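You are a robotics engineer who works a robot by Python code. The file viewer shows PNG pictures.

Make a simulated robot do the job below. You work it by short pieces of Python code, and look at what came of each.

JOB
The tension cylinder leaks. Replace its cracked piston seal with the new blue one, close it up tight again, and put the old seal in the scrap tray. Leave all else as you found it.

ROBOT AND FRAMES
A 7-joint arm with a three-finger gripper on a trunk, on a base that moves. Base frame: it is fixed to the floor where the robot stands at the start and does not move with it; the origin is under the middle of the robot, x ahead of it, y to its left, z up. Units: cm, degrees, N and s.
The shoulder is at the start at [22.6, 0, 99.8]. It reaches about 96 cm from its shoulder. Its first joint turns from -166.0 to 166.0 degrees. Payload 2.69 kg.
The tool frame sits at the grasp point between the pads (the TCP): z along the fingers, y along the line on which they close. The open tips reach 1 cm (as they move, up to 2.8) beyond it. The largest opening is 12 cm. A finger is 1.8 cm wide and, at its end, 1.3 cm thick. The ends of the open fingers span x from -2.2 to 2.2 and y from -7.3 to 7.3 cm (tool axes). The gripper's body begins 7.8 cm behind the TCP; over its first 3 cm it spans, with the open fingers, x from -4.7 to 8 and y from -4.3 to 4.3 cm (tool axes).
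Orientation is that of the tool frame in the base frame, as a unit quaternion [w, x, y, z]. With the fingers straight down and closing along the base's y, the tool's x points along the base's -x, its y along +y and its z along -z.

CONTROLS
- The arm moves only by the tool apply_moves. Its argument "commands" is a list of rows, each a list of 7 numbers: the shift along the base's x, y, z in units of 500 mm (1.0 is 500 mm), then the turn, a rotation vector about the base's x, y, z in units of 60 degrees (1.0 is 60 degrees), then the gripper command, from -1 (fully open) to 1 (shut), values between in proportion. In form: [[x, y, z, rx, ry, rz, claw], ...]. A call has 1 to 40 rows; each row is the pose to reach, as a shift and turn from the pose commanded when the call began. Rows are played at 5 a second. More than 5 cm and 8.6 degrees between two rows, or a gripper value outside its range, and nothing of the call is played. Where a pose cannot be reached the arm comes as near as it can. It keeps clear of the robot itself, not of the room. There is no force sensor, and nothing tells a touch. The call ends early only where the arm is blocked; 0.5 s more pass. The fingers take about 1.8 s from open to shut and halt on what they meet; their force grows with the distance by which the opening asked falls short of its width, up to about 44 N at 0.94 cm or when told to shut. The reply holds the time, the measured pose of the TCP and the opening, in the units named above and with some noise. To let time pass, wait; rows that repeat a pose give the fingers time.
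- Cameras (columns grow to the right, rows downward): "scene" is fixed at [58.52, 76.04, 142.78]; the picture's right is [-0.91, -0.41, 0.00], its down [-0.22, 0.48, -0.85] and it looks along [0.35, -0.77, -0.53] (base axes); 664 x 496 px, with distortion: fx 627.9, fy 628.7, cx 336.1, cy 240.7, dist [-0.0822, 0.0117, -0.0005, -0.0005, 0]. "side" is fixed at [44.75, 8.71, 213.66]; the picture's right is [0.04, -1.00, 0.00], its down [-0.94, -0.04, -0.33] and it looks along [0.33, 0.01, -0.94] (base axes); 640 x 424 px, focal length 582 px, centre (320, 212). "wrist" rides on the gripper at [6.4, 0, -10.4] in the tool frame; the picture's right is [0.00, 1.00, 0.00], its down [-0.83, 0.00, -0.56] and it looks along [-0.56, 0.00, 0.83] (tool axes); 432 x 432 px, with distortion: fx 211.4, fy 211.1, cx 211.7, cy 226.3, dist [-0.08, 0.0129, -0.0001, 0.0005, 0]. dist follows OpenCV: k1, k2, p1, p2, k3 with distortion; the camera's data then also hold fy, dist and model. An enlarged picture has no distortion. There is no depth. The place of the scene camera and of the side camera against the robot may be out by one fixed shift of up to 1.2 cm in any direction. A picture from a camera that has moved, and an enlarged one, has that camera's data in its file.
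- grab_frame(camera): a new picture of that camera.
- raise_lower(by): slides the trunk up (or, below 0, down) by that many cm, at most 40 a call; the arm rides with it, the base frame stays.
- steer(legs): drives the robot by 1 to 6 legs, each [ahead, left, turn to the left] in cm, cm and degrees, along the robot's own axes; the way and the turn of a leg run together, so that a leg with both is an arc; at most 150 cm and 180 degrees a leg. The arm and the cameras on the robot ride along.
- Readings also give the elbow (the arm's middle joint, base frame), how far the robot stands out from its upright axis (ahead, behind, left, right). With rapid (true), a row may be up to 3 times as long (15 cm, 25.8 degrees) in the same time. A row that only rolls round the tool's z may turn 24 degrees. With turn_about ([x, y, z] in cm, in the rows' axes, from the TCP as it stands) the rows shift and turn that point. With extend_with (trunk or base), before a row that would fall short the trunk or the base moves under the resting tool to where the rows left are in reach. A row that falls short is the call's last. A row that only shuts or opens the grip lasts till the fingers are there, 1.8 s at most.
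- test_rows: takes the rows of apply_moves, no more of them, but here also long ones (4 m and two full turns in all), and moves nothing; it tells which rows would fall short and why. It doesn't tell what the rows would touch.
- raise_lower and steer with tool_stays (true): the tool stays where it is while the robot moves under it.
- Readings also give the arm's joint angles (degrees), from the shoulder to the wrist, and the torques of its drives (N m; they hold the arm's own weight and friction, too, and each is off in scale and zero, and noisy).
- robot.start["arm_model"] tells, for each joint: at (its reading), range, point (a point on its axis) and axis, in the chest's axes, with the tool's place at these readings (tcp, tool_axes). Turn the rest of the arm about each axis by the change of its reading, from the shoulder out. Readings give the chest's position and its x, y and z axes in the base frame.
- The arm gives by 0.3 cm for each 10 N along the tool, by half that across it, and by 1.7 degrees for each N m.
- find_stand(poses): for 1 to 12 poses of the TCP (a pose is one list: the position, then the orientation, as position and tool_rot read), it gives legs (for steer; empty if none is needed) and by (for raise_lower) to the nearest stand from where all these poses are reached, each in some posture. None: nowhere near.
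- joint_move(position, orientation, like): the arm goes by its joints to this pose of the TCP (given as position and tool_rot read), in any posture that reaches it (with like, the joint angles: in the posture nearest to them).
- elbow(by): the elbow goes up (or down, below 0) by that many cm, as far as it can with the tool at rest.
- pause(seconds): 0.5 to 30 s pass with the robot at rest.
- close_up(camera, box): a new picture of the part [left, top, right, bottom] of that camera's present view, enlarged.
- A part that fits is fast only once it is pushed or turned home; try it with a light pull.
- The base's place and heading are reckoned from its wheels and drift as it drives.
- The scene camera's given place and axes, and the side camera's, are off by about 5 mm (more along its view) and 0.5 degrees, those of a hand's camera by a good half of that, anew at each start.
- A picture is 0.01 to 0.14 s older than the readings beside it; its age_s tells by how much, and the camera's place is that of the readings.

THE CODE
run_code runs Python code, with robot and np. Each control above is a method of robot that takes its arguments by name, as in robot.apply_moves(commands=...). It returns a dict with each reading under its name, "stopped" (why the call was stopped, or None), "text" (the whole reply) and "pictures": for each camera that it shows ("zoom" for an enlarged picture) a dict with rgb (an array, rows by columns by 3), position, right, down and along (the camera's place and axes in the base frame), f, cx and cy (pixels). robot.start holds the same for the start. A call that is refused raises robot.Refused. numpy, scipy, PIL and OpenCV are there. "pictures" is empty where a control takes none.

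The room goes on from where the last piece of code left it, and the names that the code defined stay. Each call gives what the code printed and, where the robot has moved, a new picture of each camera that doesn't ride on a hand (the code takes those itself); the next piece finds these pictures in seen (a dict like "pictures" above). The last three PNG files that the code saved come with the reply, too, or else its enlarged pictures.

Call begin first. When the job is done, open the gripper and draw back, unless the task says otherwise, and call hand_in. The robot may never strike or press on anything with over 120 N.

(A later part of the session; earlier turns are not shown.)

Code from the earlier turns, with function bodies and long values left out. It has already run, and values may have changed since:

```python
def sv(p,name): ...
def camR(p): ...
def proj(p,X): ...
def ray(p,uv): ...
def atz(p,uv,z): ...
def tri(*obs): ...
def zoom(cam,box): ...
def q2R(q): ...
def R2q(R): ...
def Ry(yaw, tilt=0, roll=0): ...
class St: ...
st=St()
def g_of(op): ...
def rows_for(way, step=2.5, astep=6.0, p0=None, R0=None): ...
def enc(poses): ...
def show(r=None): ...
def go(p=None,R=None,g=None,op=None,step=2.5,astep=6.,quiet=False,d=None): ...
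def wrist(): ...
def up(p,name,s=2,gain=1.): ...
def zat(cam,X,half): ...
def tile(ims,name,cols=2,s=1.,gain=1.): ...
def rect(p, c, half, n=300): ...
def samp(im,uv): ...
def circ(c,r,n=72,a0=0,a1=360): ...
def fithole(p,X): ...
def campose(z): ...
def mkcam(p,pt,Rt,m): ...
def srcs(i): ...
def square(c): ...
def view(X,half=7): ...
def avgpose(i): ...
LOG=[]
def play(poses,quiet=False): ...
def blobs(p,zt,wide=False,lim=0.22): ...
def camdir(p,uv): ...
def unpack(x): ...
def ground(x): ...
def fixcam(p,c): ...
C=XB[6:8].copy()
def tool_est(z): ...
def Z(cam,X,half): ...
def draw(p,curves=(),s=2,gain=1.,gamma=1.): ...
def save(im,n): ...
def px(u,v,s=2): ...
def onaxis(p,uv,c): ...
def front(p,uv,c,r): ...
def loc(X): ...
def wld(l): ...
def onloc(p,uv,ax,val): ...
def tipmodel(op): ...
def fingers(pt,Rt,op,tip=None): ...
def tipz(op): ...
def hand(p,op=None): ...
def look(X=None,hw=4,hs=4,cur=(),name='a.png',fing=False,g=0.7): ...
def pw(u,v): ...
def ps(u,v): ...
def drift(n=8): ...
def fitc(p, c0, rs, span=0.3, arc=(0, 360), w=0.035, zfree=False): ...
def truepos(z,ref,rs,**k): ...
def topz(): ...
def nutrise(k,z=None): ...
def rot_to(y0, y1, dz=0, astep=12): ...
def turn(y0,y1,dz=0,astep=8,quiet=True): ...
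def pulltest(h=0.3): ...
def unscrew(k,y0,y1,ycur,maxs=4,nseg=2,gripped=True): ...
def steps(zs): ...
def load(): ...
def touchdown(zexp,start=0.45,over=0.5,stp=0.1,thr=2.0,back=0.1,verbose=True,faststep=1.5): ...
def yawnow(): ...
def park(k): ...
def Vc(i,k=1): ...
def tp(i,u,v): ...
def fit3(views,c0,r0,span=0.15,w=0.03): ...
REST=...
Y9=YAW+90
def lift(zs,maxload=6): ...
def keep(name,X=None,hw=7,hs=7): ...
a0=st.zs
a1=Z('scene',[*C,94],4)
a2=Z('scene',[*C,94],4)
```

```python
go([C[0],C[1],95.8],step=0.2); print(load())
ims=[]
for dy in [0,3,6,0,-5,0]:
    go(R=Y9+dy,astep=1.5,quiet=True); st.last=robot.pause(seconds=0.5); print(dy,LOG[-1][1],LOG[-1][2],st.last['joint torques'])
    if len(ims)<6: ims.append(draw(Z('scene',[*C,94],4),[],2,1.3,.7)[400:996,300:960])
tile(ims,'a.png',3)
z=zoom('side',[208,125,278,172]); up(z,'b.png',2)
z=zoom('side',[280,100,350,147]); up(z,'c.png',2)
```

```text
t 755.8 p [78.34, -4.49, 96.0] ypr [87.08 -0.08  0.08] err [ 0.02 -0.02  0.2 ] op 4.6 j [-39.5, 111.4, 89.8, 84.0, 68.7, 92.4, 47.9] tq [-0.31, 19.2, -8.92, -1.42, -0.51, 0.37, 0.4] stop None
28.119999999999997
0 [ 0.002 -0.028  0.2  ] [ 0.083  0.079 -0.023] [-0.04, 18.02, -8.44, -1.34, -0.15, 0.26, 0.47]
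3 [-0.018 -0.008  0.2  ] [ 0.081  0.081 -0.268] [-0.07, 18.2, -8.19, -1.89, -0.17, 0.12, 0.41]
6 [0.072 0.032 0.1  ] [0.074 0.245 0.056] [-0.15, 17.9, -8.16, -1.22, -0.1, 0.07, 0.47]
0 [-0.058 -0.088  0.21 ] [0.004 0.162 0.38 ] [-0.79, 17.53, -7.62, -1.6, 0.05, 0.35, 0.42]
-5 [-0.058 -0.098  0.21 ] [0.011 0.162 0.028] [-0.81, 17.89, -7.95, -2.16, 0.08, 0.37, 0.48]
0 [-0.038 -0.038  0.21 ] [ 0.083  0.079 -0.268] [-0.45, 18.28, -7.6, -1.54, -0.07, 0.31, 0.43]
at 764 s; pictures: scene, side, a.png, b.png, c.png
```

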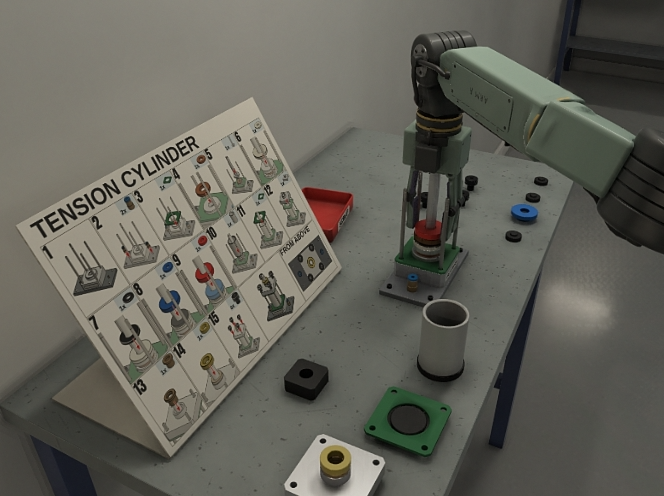

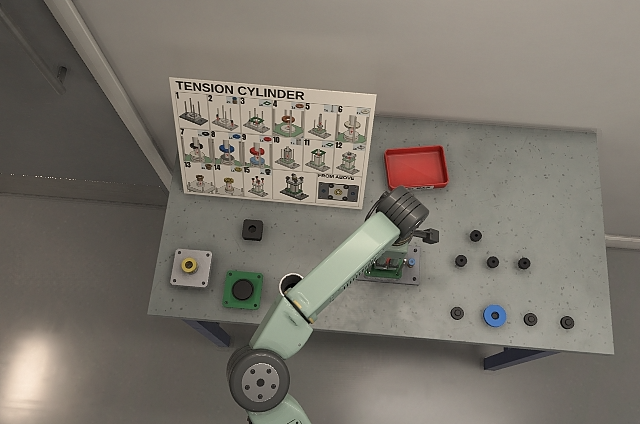

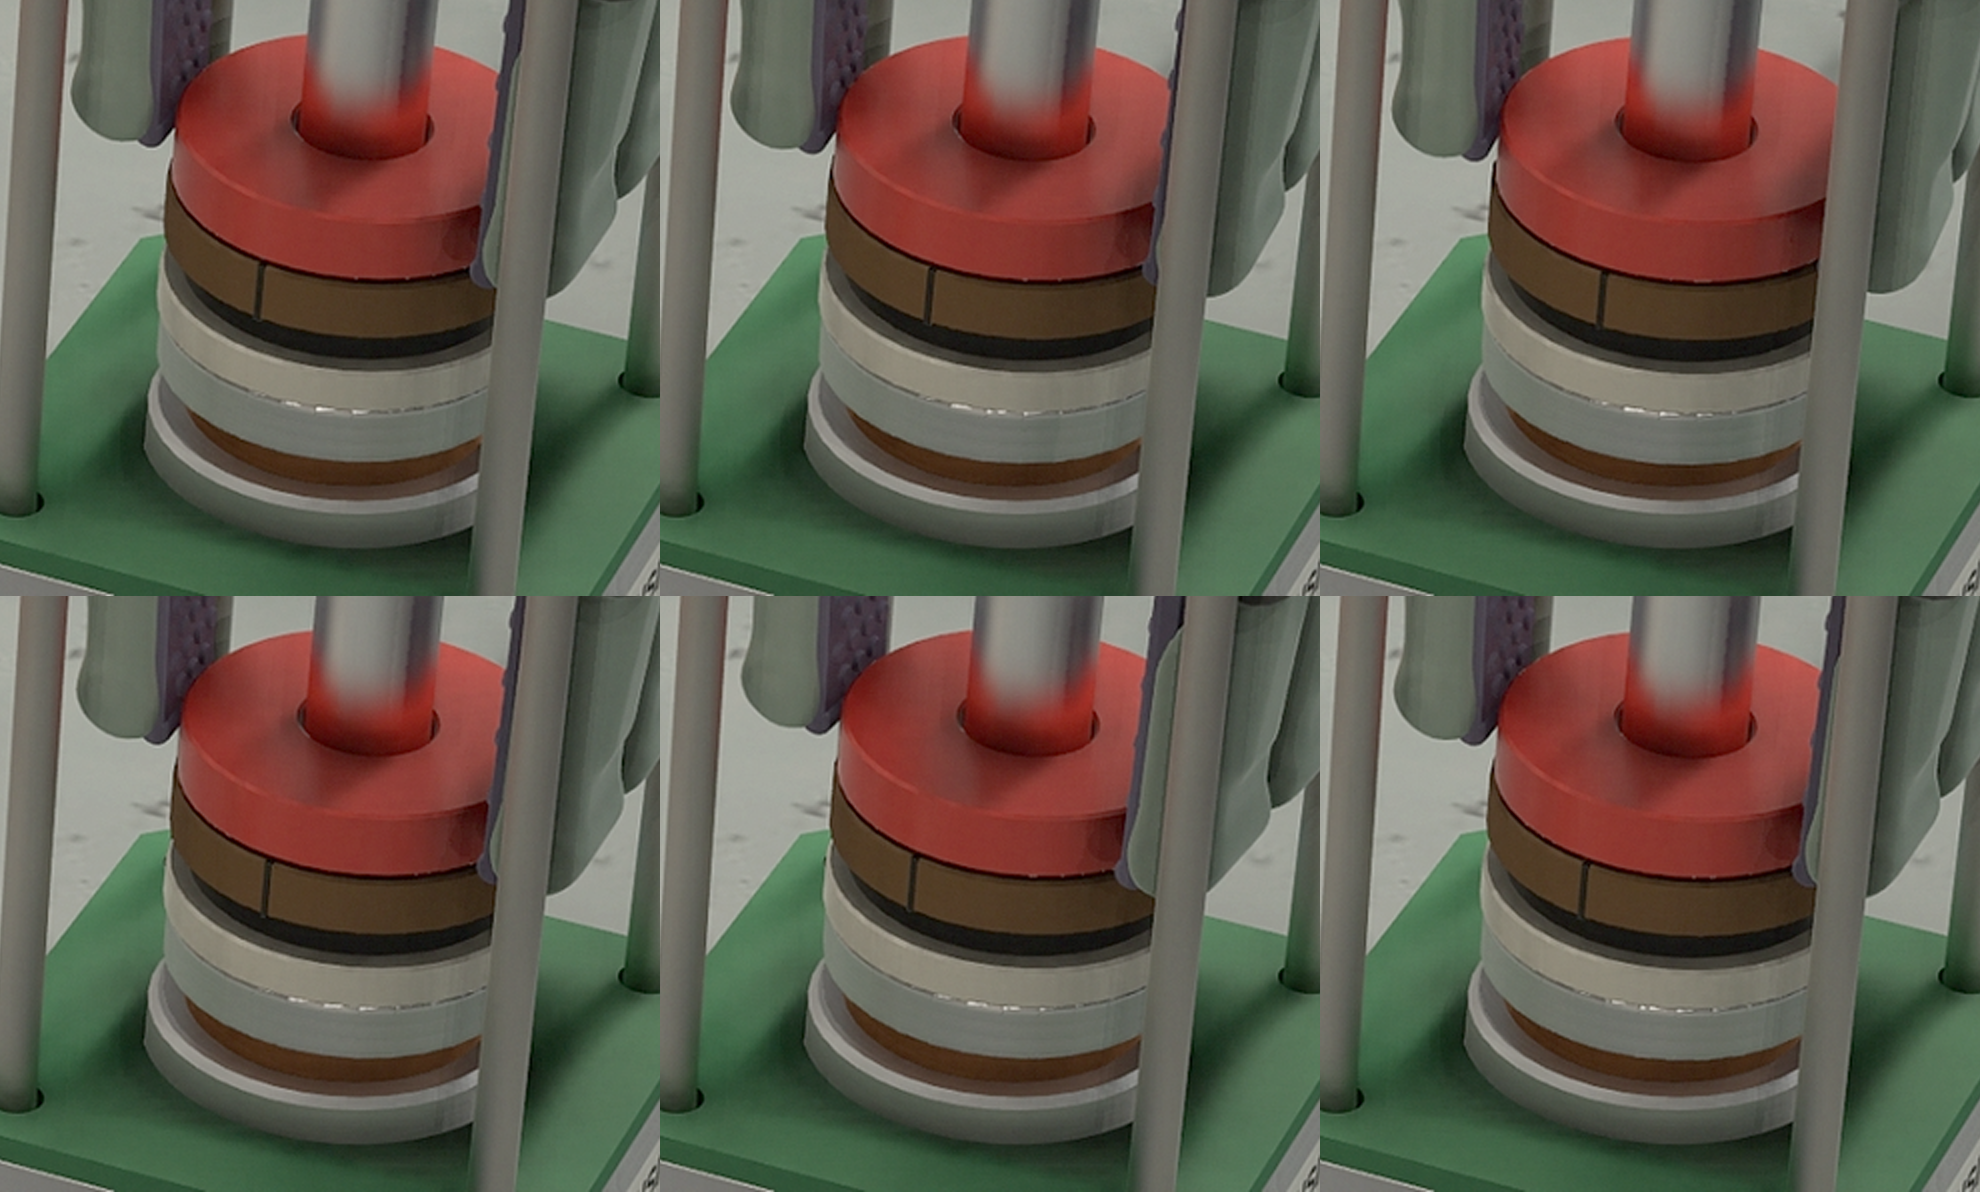

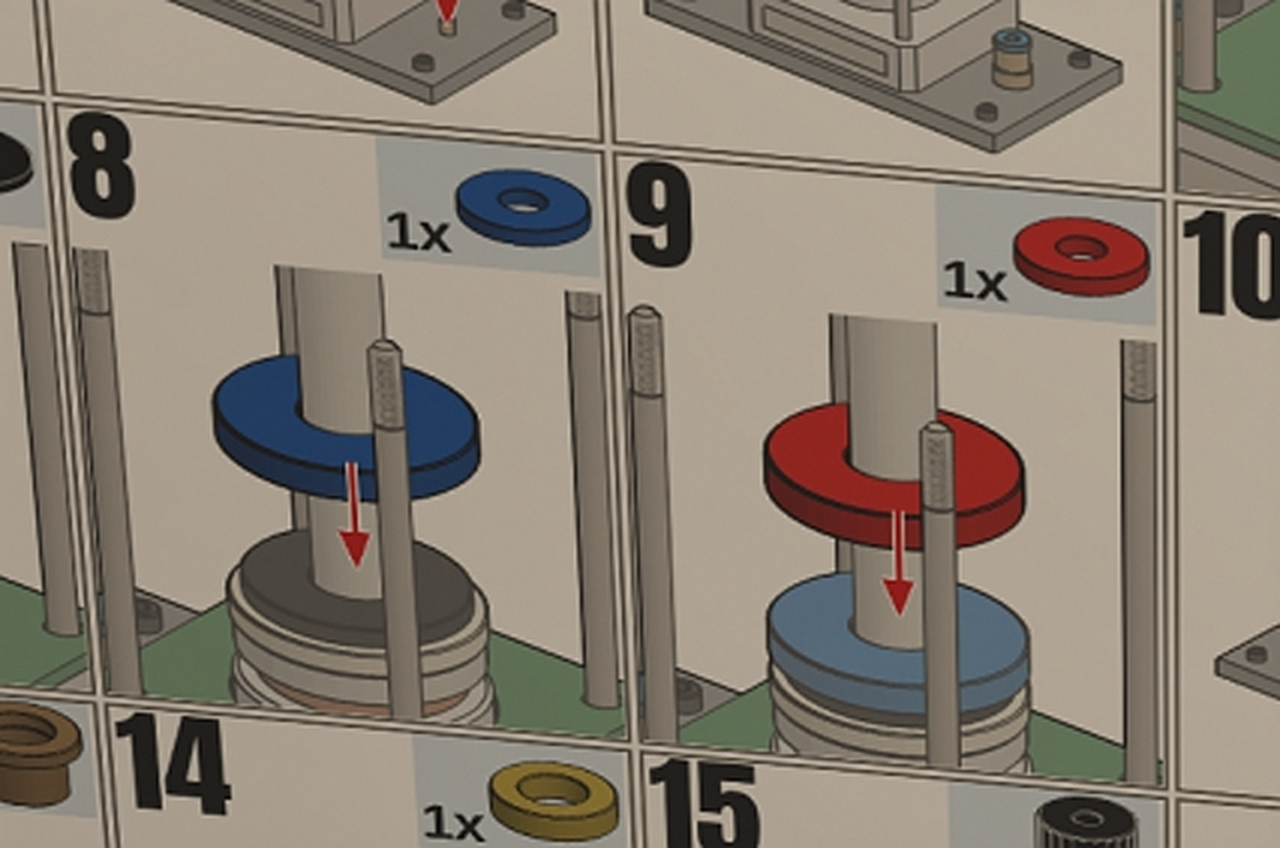

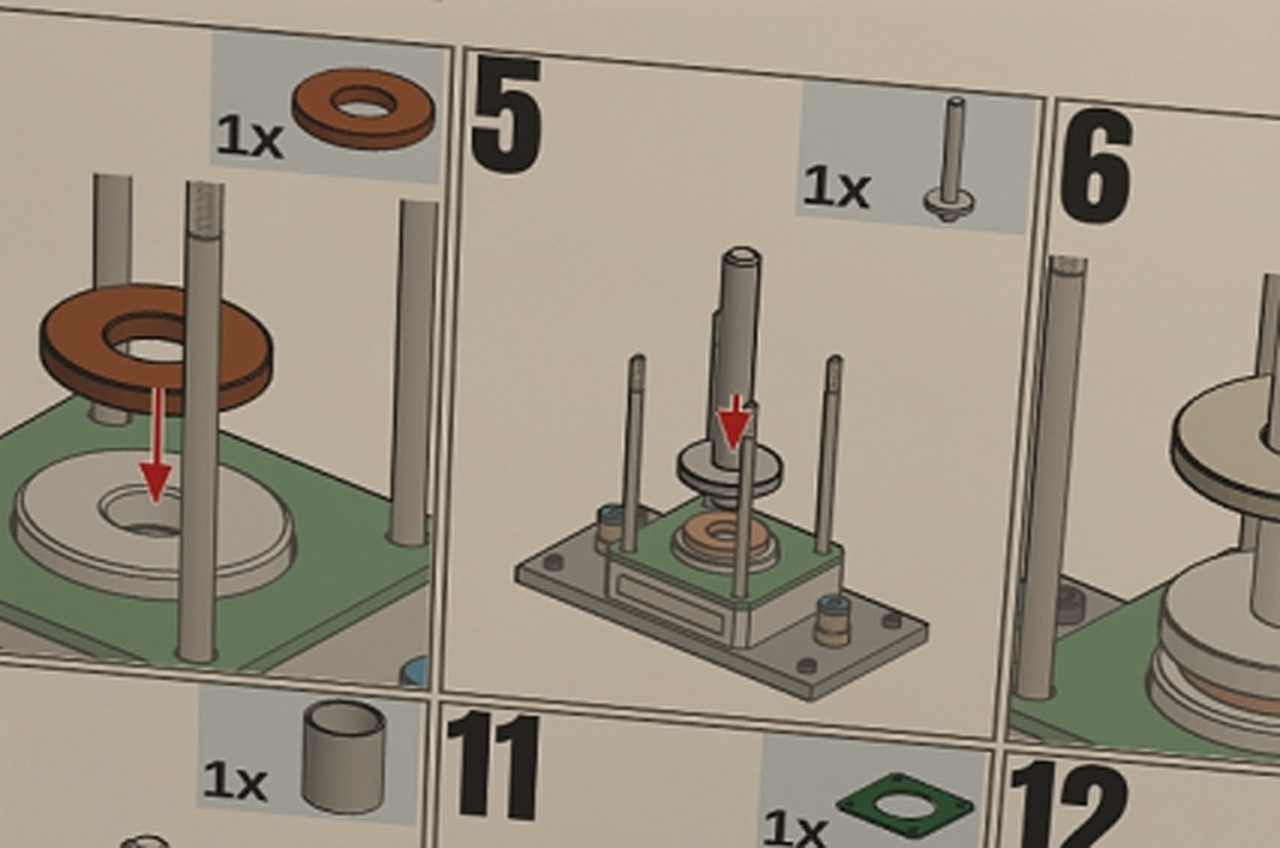

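```python
go([*C,95.85],quiet=True); go(op=5.5,quiet=True); go([*C,96.6],quiet=True); st.last=robot.pause(seconds=3)
f=lambda: draw(Z('scene',[*C,94],4),[],2,1.3,.7)[300:996,300:960]
ims=[f()]
go([*C,96.1],quiet=True); go([*C,95.96],quiet=True); st.last=robot.pause(seconds=0.5); show()
go(op=5.0,quiet=True); go(op=4.0,quiet=True); st.last=robot.pause(seconds=1); show(); ims.append(f())
for z in [96.1,96.25,96.4]:
    go([*C,z],quiet=True); l=load(); st.last=robot.pause(seconds=1); print(z,l,load(),np.array(st.last['position'])-st.p,st.last['opening'])
ims.append(f()); tile(ims,'a.png',3)
```

```text
t 769.7 p [78.36, -4.4, 96.02] ypr [87.  0.  0.] err [0.04 0.07 0.06] op 5.52 j [-39.7, 111.3, 89.6, 84.2, 68.7, 92.6, 47.9] tq [-0.72, 19.36, -8.9, -2.02, 0.05, 0.24, 0.48] stop None
t 772.1 p [78.37, -4.4, 96.03] ypr [87.  0.  0.] err [0.05 0.07 0.07] op 4.58 j [-39.7, 111.3, 89.6, 84.2, 68.7, 92.6, 47.9] tq [-0.77, 19.0, -8.84, -1.56, -0.14, 0.39, 0.54] stop None
96.1 30.259999999999998 30.22 [ 0.062  0.072 -0.07 ] 4.58
96.25 30.93 30.88 [-0.048 -0.008 -0.17 ] 4.58
96.4 31.18 30.590000000000003 [ 0.082  0.122 -0.01 ] 4.58
at 776 s; pictures: scene, side, a.png
```

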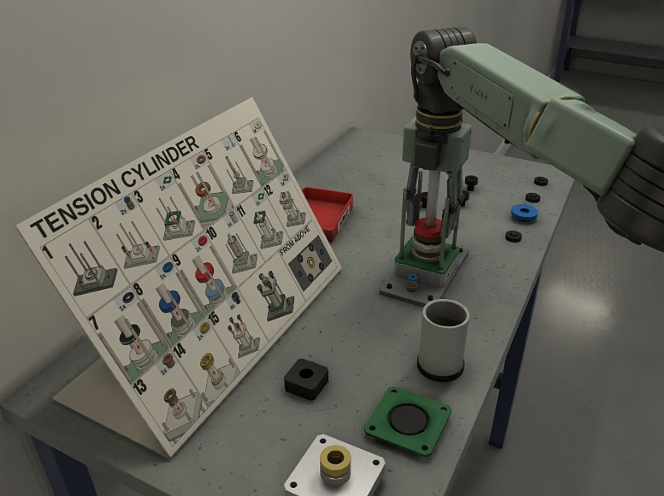

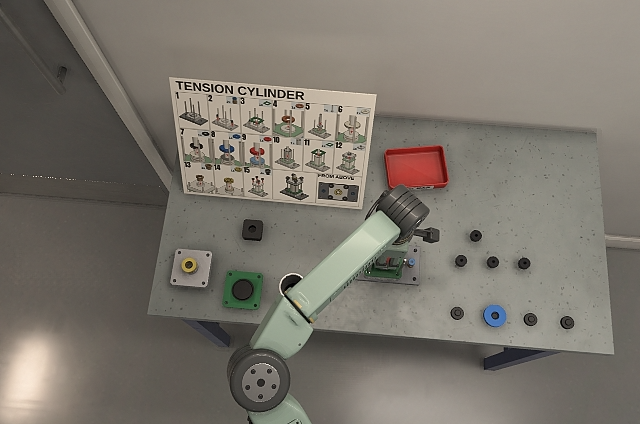

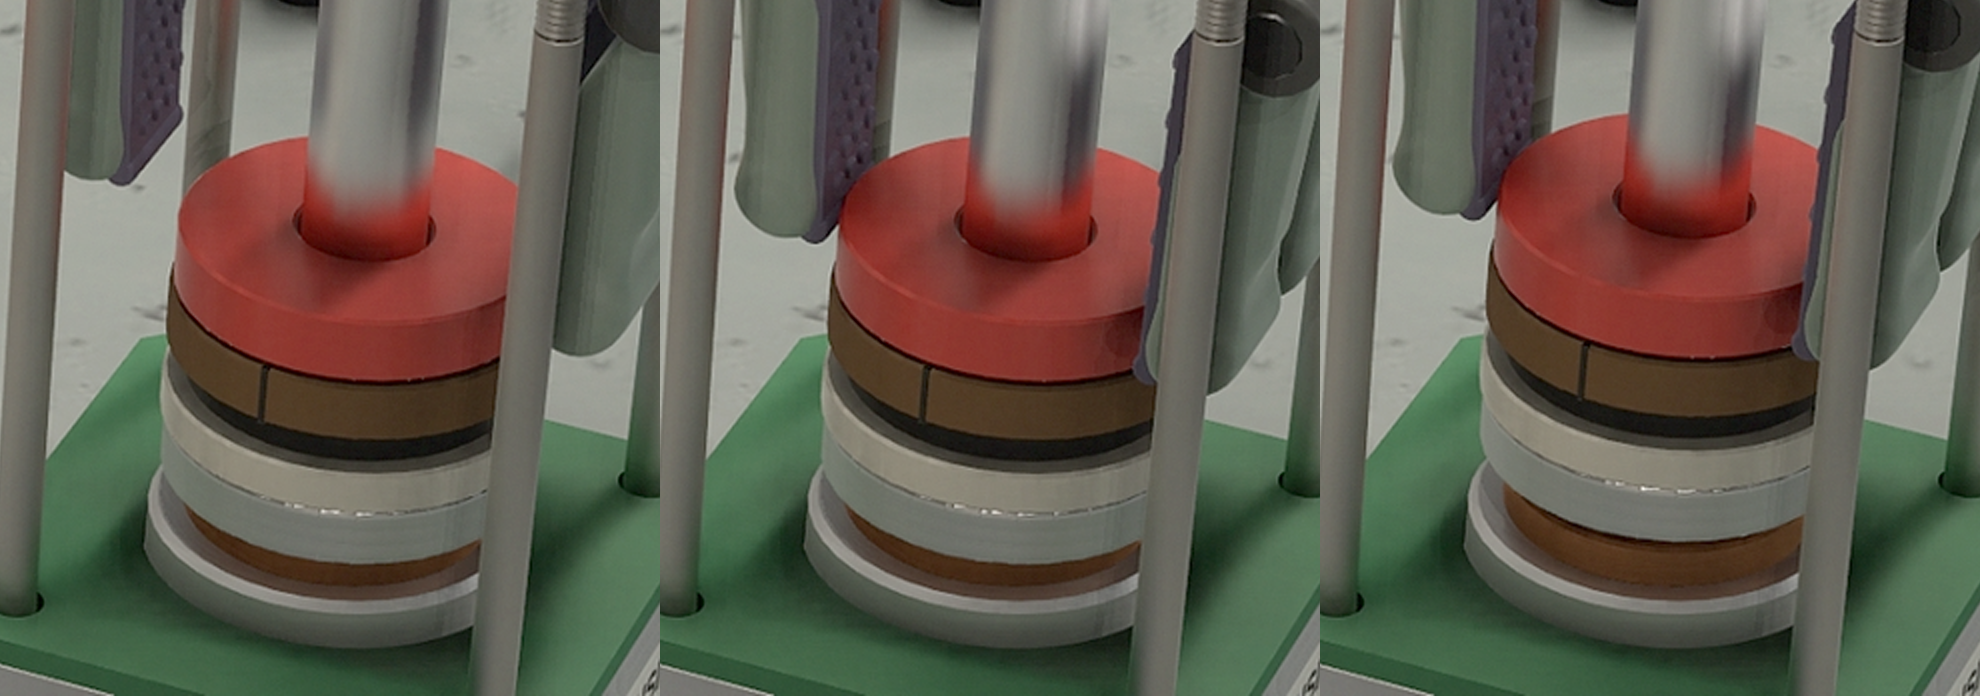

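```python
go([*C,95.93],step=0.2,quiet=True); st.last=robot.pause(seconds=0.5); go(op=5.5,quiet=True); go([*C,98.2],step=1,quiet=True)
go(op=2.2); look([*C,97],hw=5,hs=7,name='b.png')
go(g=1); keep('piston98.2',[*C,95],hs=9)
lift([98.4,98.7,99.2,99.8,100.4,101,102],maxload=7)
look([*C,95],hw=6,hs=7)
```

```text
t 780.4 p [78.31, -4.45, 98.23] ypr [87.    0.    0.16] err [-0.01  0.02  0.03] op 2.19 j [-39.3, 112.8, 88.3, 82.4, 67.5, 94.6, 48.6] tq [-0.6, 19.2, -8.75, -2.03, 0.06, 0.18, 0.41] stop None
t 781.4 p [78.32, -4.44, 98.22] ypr [87.    0.    0.16] err [0.   0.03 0.02] op 1.48 j [-39.2, 112.8, 88.3, 82.4, 67.5, 94.6, 48.6] tq [0.08, 19.2, -9.14, -1.88, -0.02, 0.35, 0.46] stop None
28.34 [(98.4, 31.9, [0.01, 0.03, -0.17], 1.48), (98.7, 32.2, [-0.07, 0.08, -0.12], 1.48), (99.2, 30.4, [0.1, -0.04, 0.01], 1.48), (99.8, 30.0, [0.04, -0.1, 0.0], 1.48), (100.4, 30.0, [-0.01, -0.14, 0.0], 1.48), (101.0, 30.8, [0.13, -0.08, 0.12], 1.48), (102.0, 29.9, [-0.08, -0.12, 0.04], 1.48)]
at 785 s; pictures: scene, side, b.png, a.png
```

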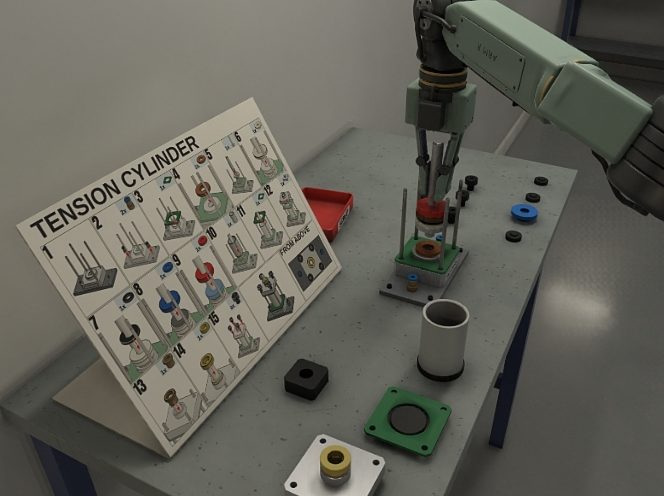

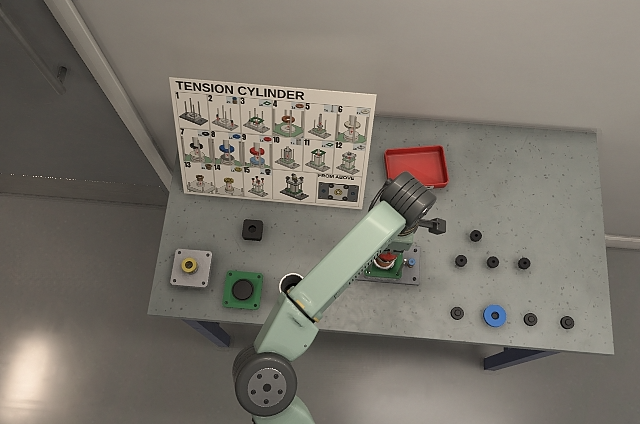

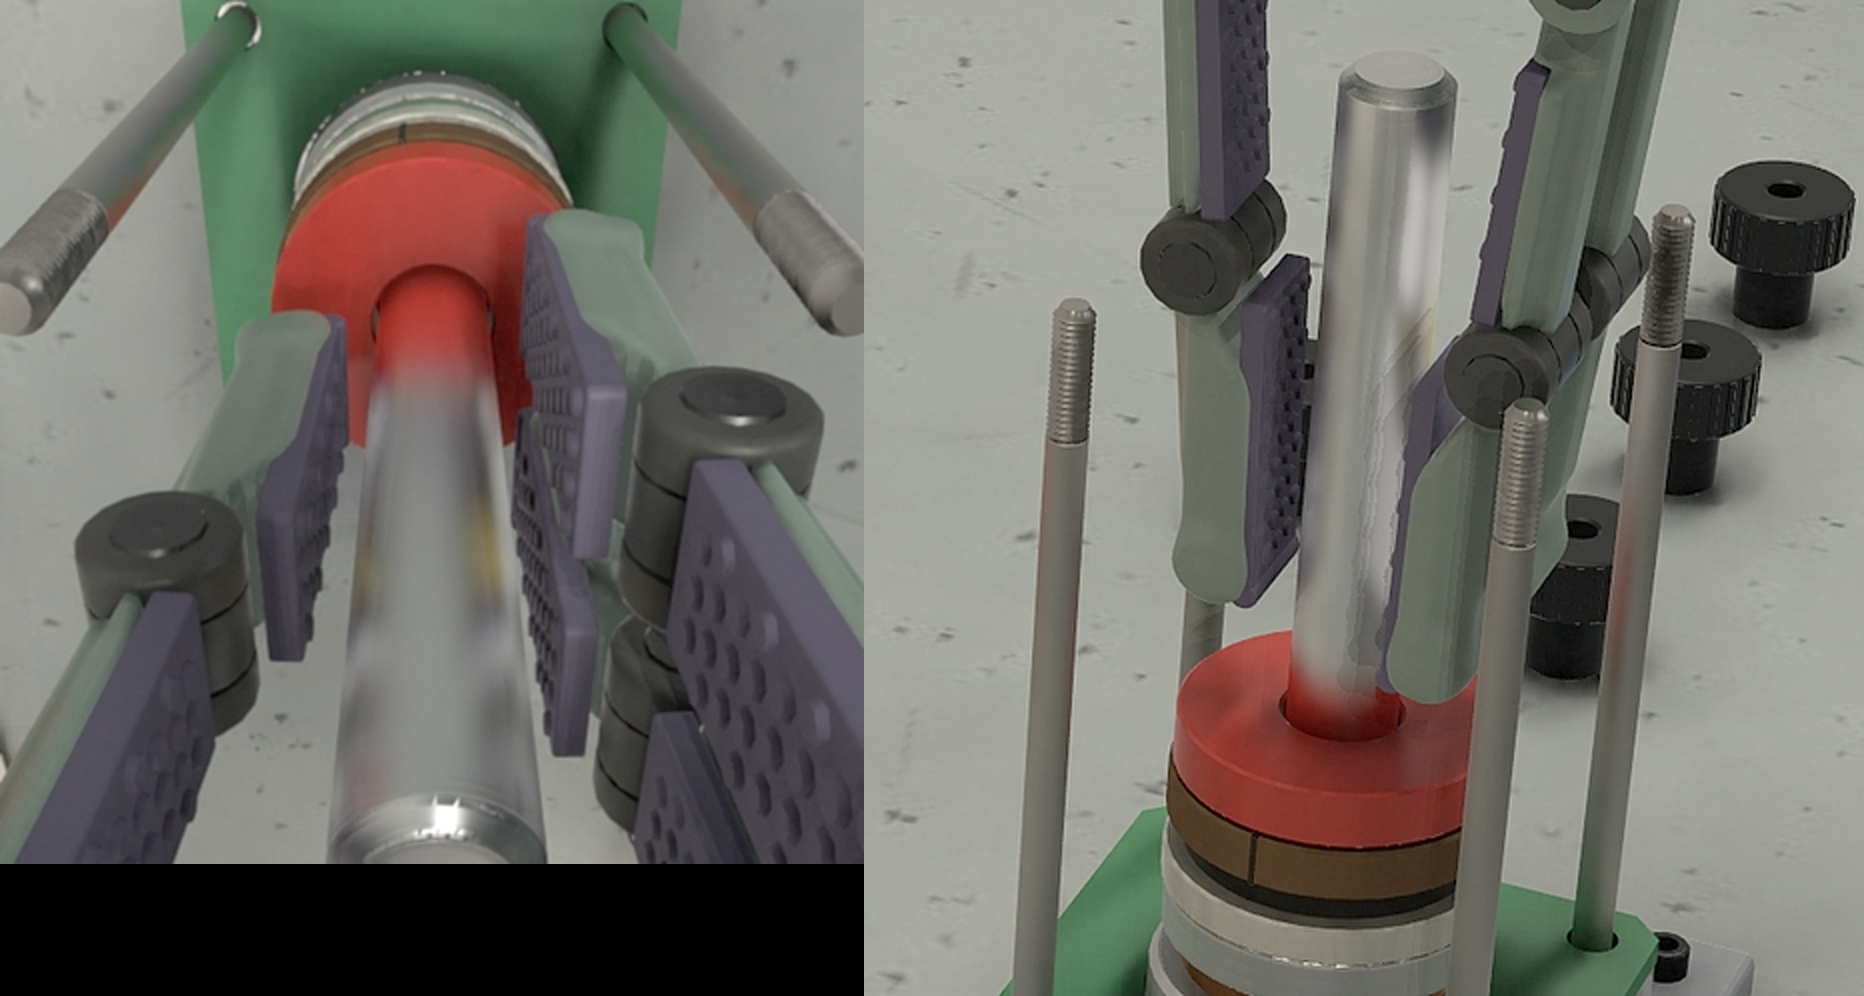

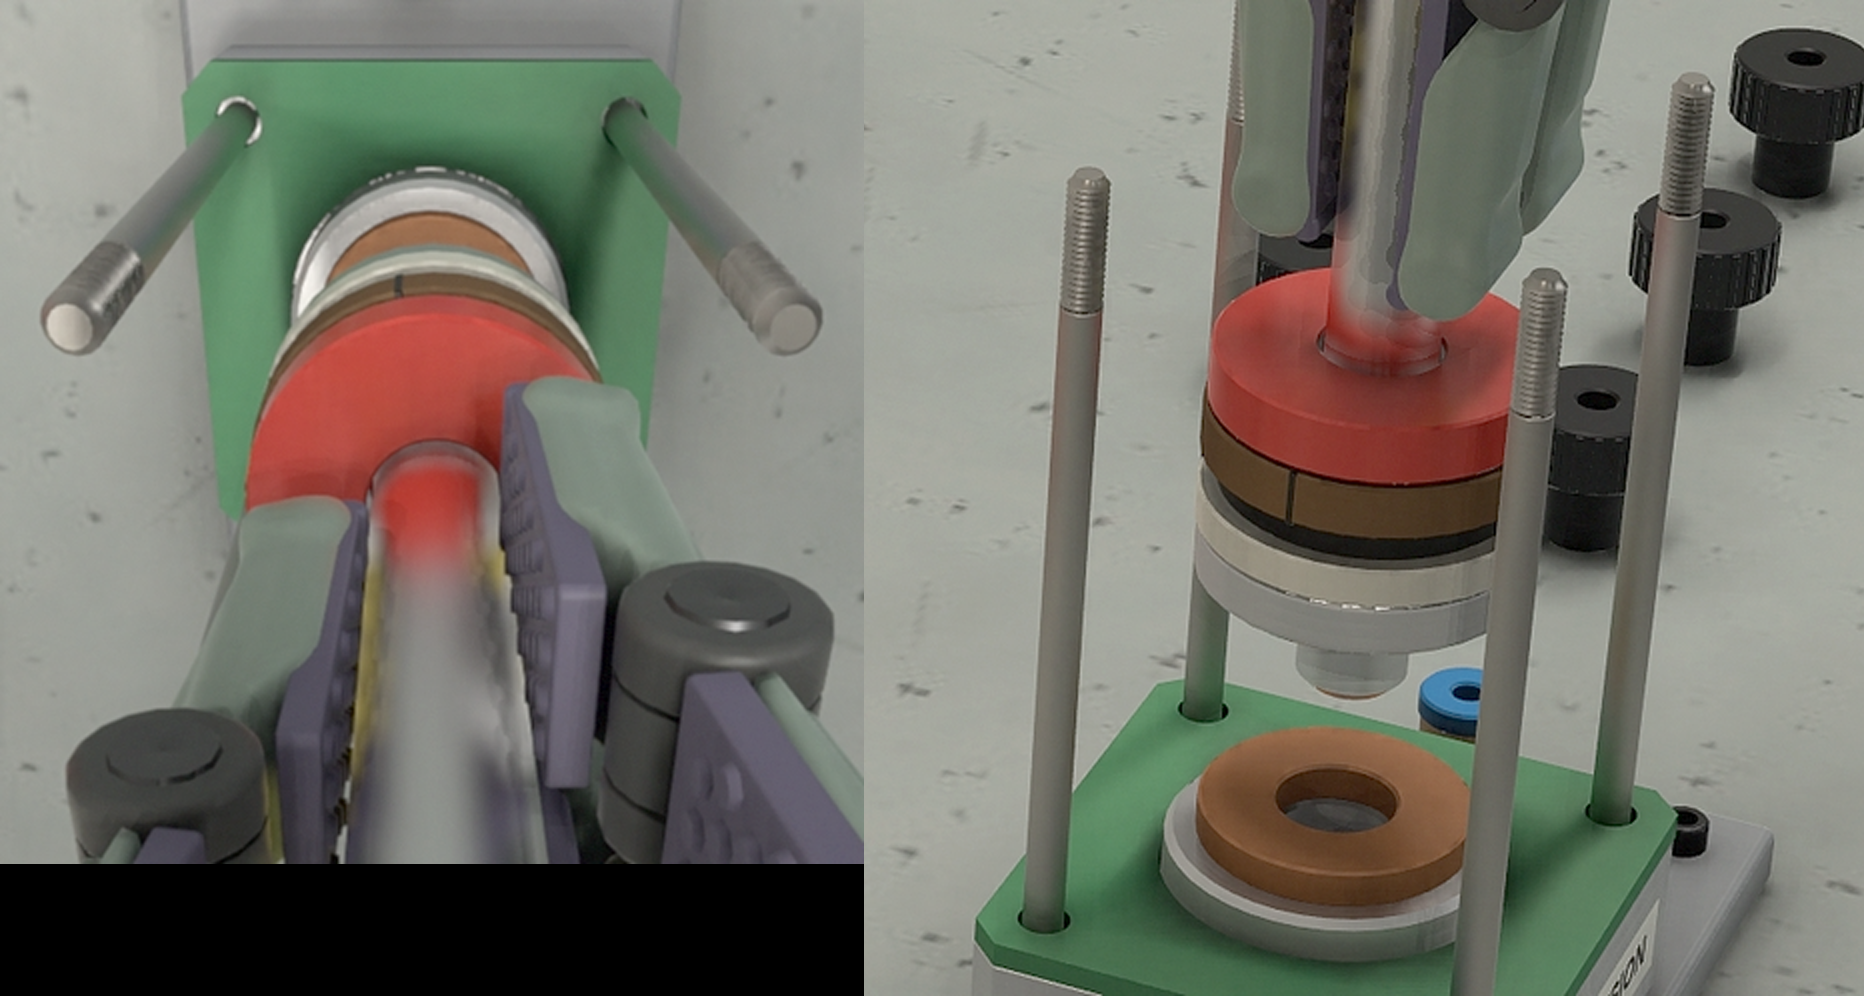

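```python
z=st.zs; print('stub',onaxis(z,ps(1297,660),C),onaxis(z,ps(1408,665),C),front(z,ps(1350,697),C,0.62),front(z,ps(1345,692),C,0.8),'disc bot',front(z,ps(1375,654),C,2.4), 'bumper top',onaxis(z,ps(1337,798),C))
keep('piston102',[*C,93],hs=7)
go([*C,112],step=1.5); go([79,7,112],step=2,quiet=True); go([82,18,103],step=2,quiet=True); BK=np.array(REST['blk']); go([*BK,99.5],step=2); go([*BK,97.8],step=0.8)
look([*BK,88],hw=6,hs=4,cur=[circ([*BK,86.9],0.885,24),circ([*BK,97.8-8.18],2.4,36),circ([*BK,97.8-9.9],0.8,24)])
```

```text
stub (np.float64(92.23322208655506), np.float64(0.7001122124270939)) (np.float64(92.30981283305533), np.float64(-0.8707321843828126)) 92.06221290114145 92.25255087342984 disc bot 93.87000890288454 bumper top (np.float64(89.9585444981837), np.float64(-0.0380535258149043))
t 787.2 p [78.32, -4.31, 112.11] ypr [87.    0.17  0.16] err [0.   0.16 0.11] op 1.48 j [-33.5, 121.7, 83.2, 65.1, 62.6, 108.3, 54.9] tq [-1.22, 20.72, -8.16, -2.6, 0.05, 0.11, 0.33] stop None
t 792.5 p [84.72, 25.37, 99.57] ypr [87.    0.    0.16] err [-0.01  0.15  0.07] op 1.48 j [-43.5, 108.0, 91.9, 41.1, 76.6, 102.4, 94.4] tq [-0.85, 26.86, -6.03, -0.48, 0.01, 0.28, 0.37] stop None
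t 794.3 p [84.59, 25.27, 97.82] ypr [87.    0.    0.16] err [-0.14  0.05  0.02] op 1.48 j [-45.0, 106.8, 92.0, 44.1, 76.7, 100.8, 92.9] tq [-0.08, 27.21, -7.2, -0.92, -0.05, 0.29, 0.45] stop None
at 794 s; pictures: scene, side, a.png
```

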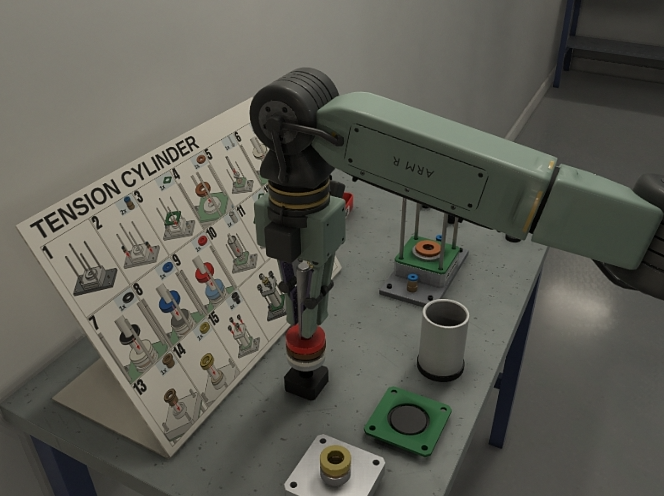

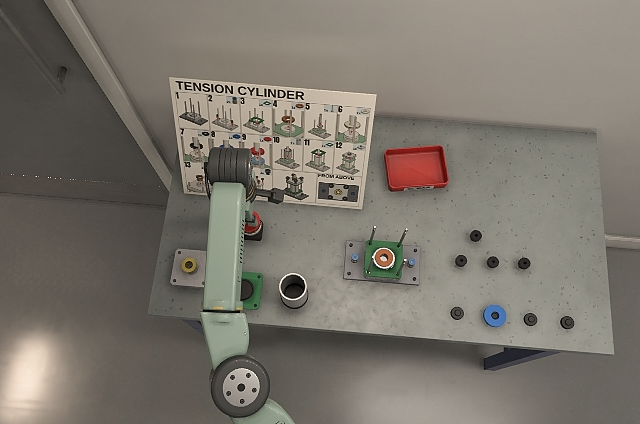

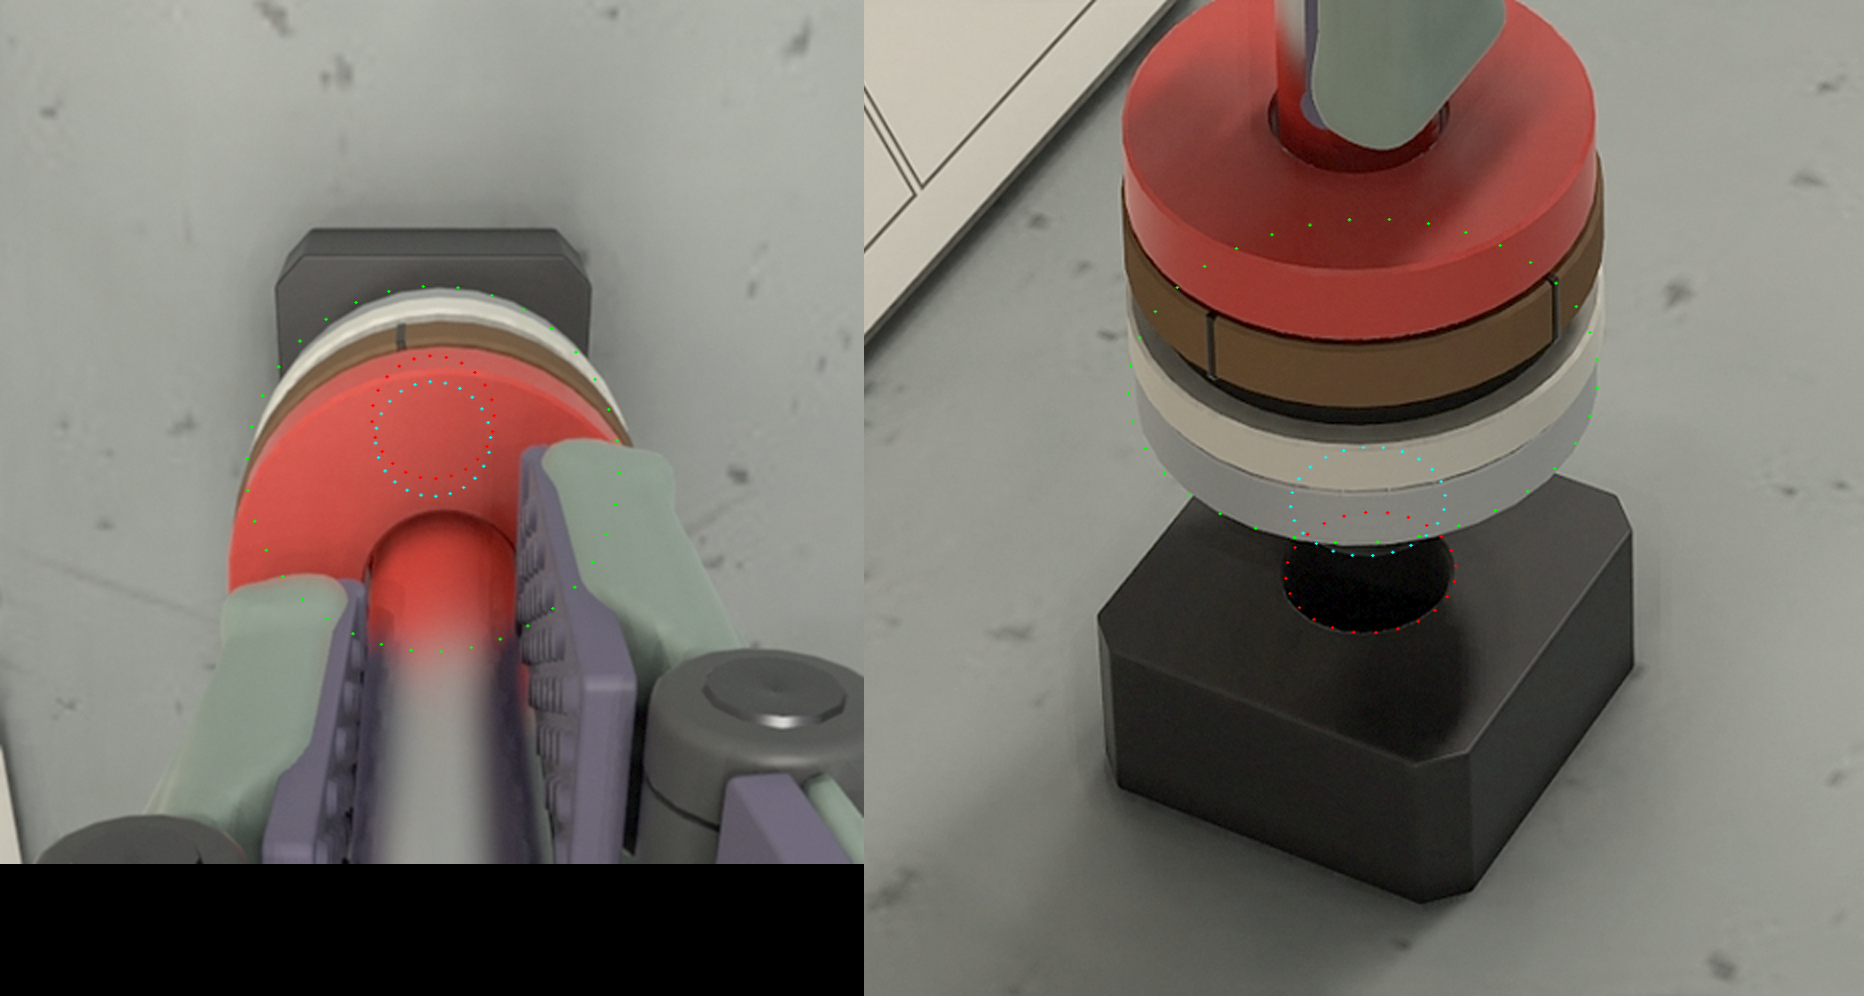

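```python
def insert(zto,stp=0.15,thr=3.0,base=None,xy=None):
    x,y=st.p[:2] if xy is None else xy; z=st.p[2]; tr=[]; L=[]
    while z>zto+1e-6:
        z=max(zto,z-stp); go([x,y,z],quiet=True); l=load(); tr.append((round(float(z),2),round(l,1),round(float(LOG[-1][1][2]),2)))
        if base is None:
            L.append(l)
            if len(L)==3: base=float(np.median(L))
        elif l<base-thr: print('contact',round(base,1),tr); return False
    print('through',base,tr); return True
go([BK[0]+0.06,BK[1],97.5],quiet=True)
ok=insert(94.7,0.15,3.5)
look([*BK,89],hw=6,hs=4,cur=[circ([*BK,86.9],2.4,36)])
```

```text
contact 33.4 [(97.35, 33.7, 0.14), (97.2, 33.4, 0.05), (97.05, 32.7, 0.13), (96.9, 33.6, 0.09), (96.75, 33.7, 0.08), (96.6, 33.3, 0.19), (96.45, 33.3, 0.09), (96.3, 33.8, 0.09), (96.15, 34.0, 0.08), (96.0, 32.8, 0.18), (95.85, 33.4, 0.07), (95.7, 33.7, 0.13), (95.55, 33.1, 0.2), (95.4, 34.1, 0.22), (95.25, 33.9, 0.21), (95.1, 31.8, 0.36), (94.95, 27.3, 0.51)]
at 804 s; pictures: scene, side, a.png
```

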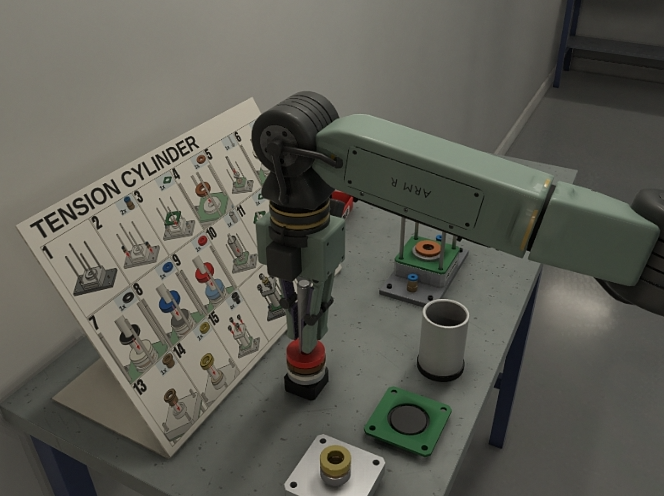

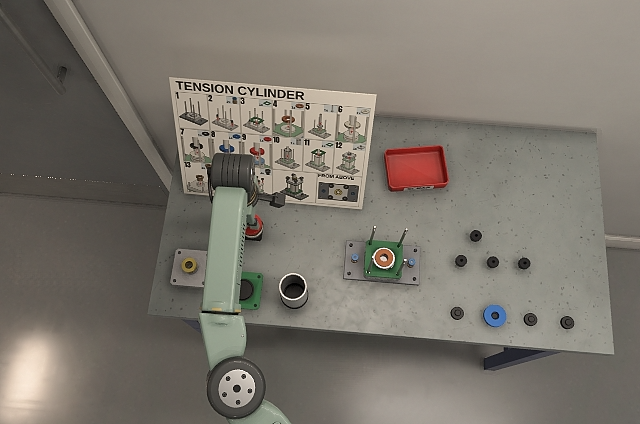

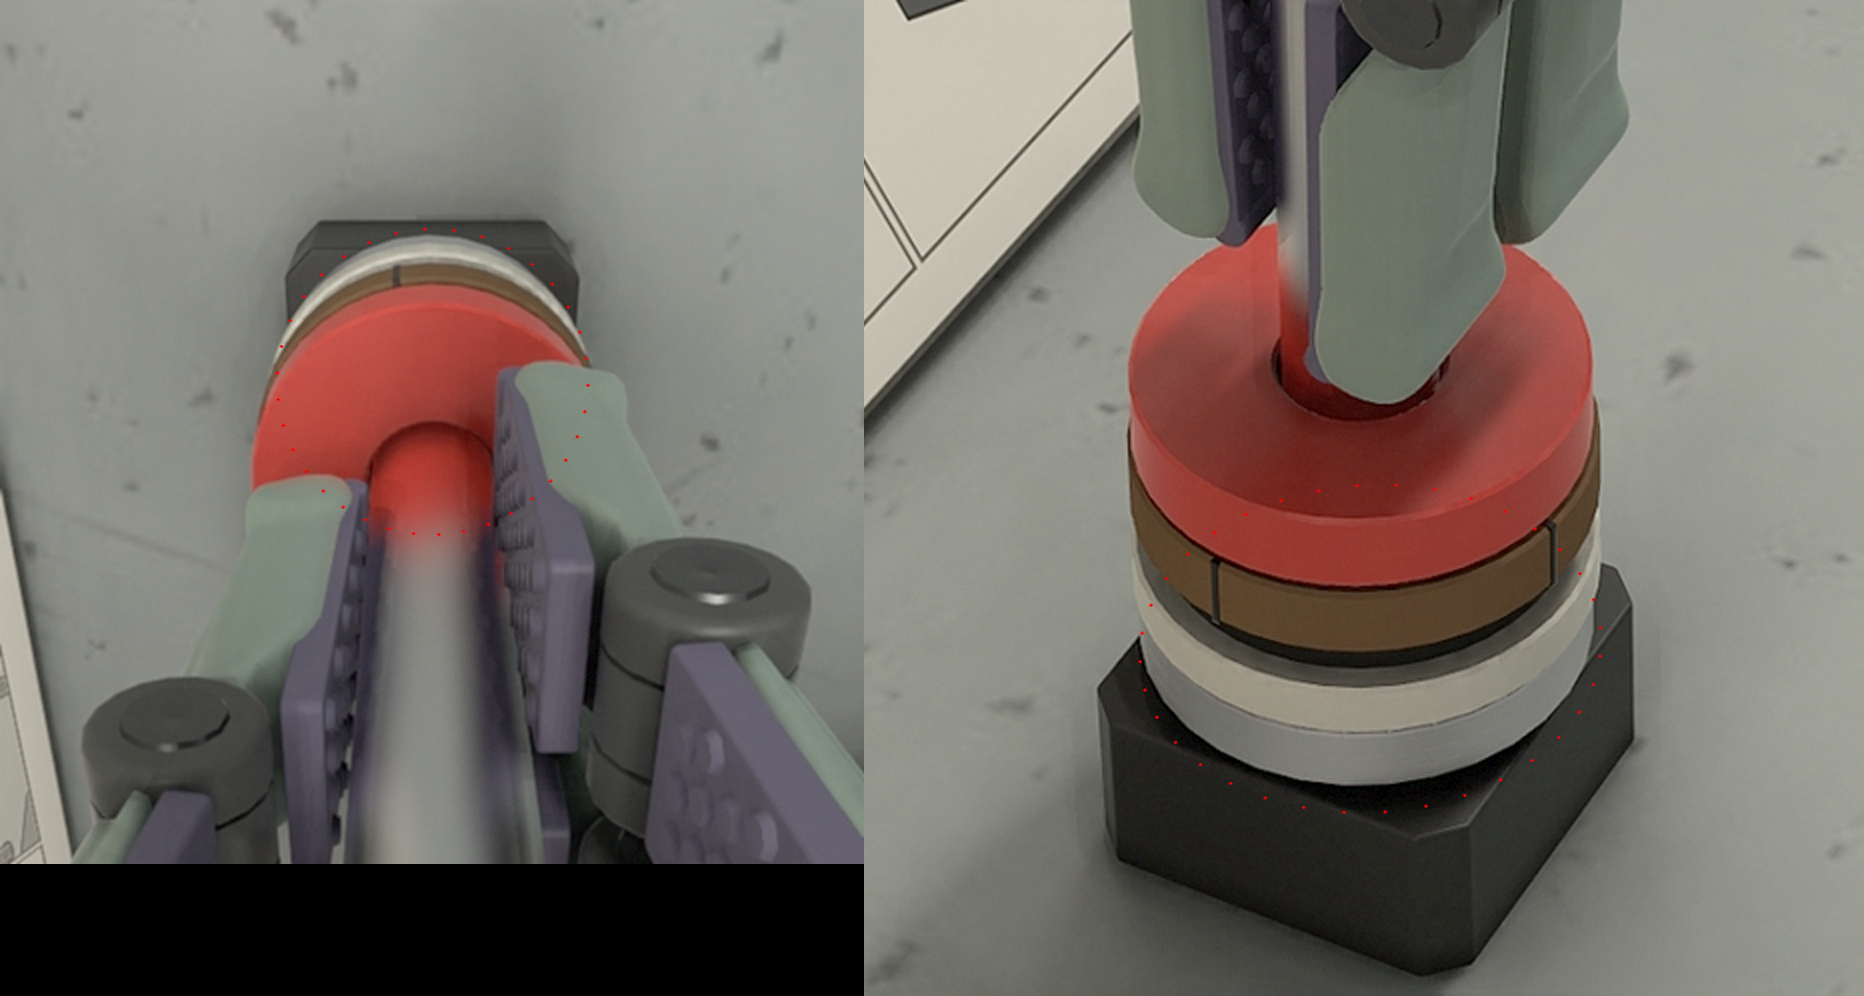

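```python
ims=[]
for i in (18,19):
    p=Vc(i); im=draw(p,[circ([*BK,z],0.885,30) for z in (86.9,85.3,84.9)],4,2.0,0.6); u=(proj(p,[*BK,86.5])[0]*4).astype(int); ims.append(im[u[1]-250:u[1]+250,u[0]-250:u[0]+250])
tile(ims,'b.png')
g=lambda: draw(Z('scene',[*BK,89],4),[],2,1.3,.7)[150:996,330:1000]
ims=[g()]
for z in [94.8,94.6,94.45]:
    go([st.p[0],st.p[1],z],quiet=True); st.last=robot.pause(seconds=0.5); print(z,load(),st.last['position'])
ims.append(g())
for z in [95.1,95.25,95.4,95.55]:
    go([st.p[0],st.p[1],z],quiet=True); st.last=robot.pause(seconds=0.5); print(z,load(),st.last['position'])
ims.append(g()); tile(ims,'a.png',3)
```

```text
94.8 25.810000000000002 [84.7, 25.17, 95.46]
94.6 23.73 [84.67, 25.11, 95.46]
94.45 20.72 [84.65, 25.1, 95.46]
95.1 30.990000000000002 [84.69, 25.13, 95.46]
95.25 33.489999999999995 [84.71, 25.13, 95.46]
95.4 34.230000000000004 [84.9, 25.26, 95.57]
95.55 34.02 [84.75, 25.28, 95.76]
at 811 s; pictures: scene, side, b.png
```

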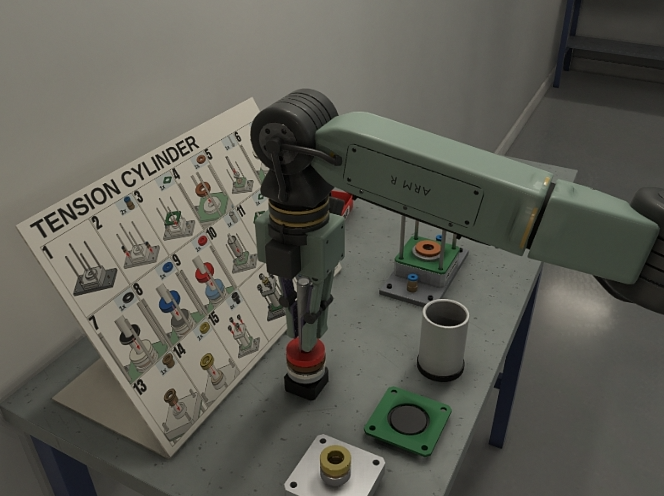

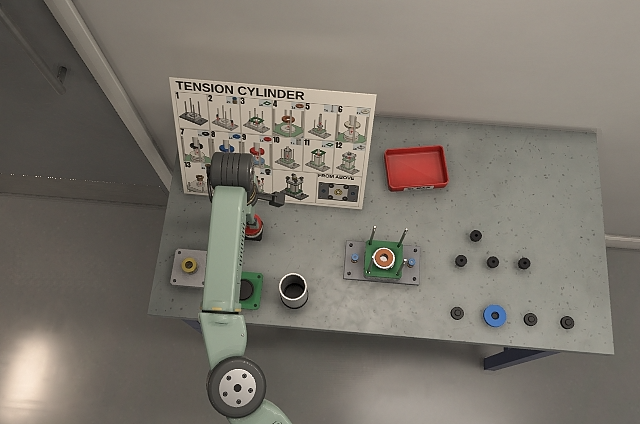

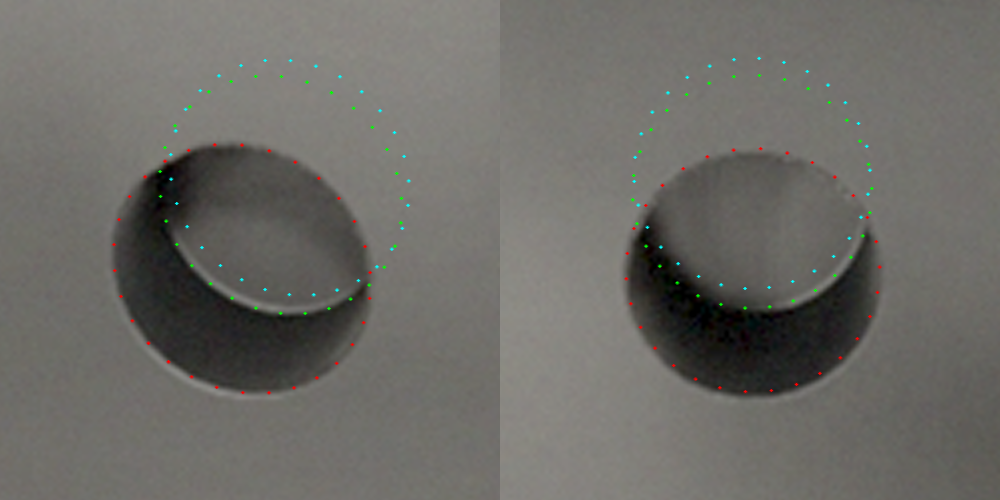

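```python
go([BK[0]+0.04,BK[1],95.15],step=0.2,quiet=True); st.last=robot.pause(seconds=0.5)
go(op=1.9,quiet=True); st.last=robot.pause(seconds=1); go(op=5.8,quiet=True); st.last=robot.pause(seconds=1)
ims=[g()]
DZ=87.2-90.02
go([BK[0]+0.02,BK[1],96.5+DZ],step=0.6,quiet=True)
hit,z=touchdown(95.85+DZ,start=0.4,over=0.3,thr=2.2,back=0.16)
look([*BK,91],hw=5,hs=4,name='b.png')
```

```text
touch True [(93.63, 32.0, 0.14), (93.53, 30.6, 0.13), (93.43, 31.0, 0.09), (93.33, 30.6, 0.11), (93.23, 30.7, 0.13), (93.13, 31.4, 0.03), (93.03, 30.4, 0.24), (92.93, 31.3, 0.26), (92.83, 30.2, 0.26), (92.73, 27.4, 0.35)]
at 822 s; pictures: scene, side, b.png
```

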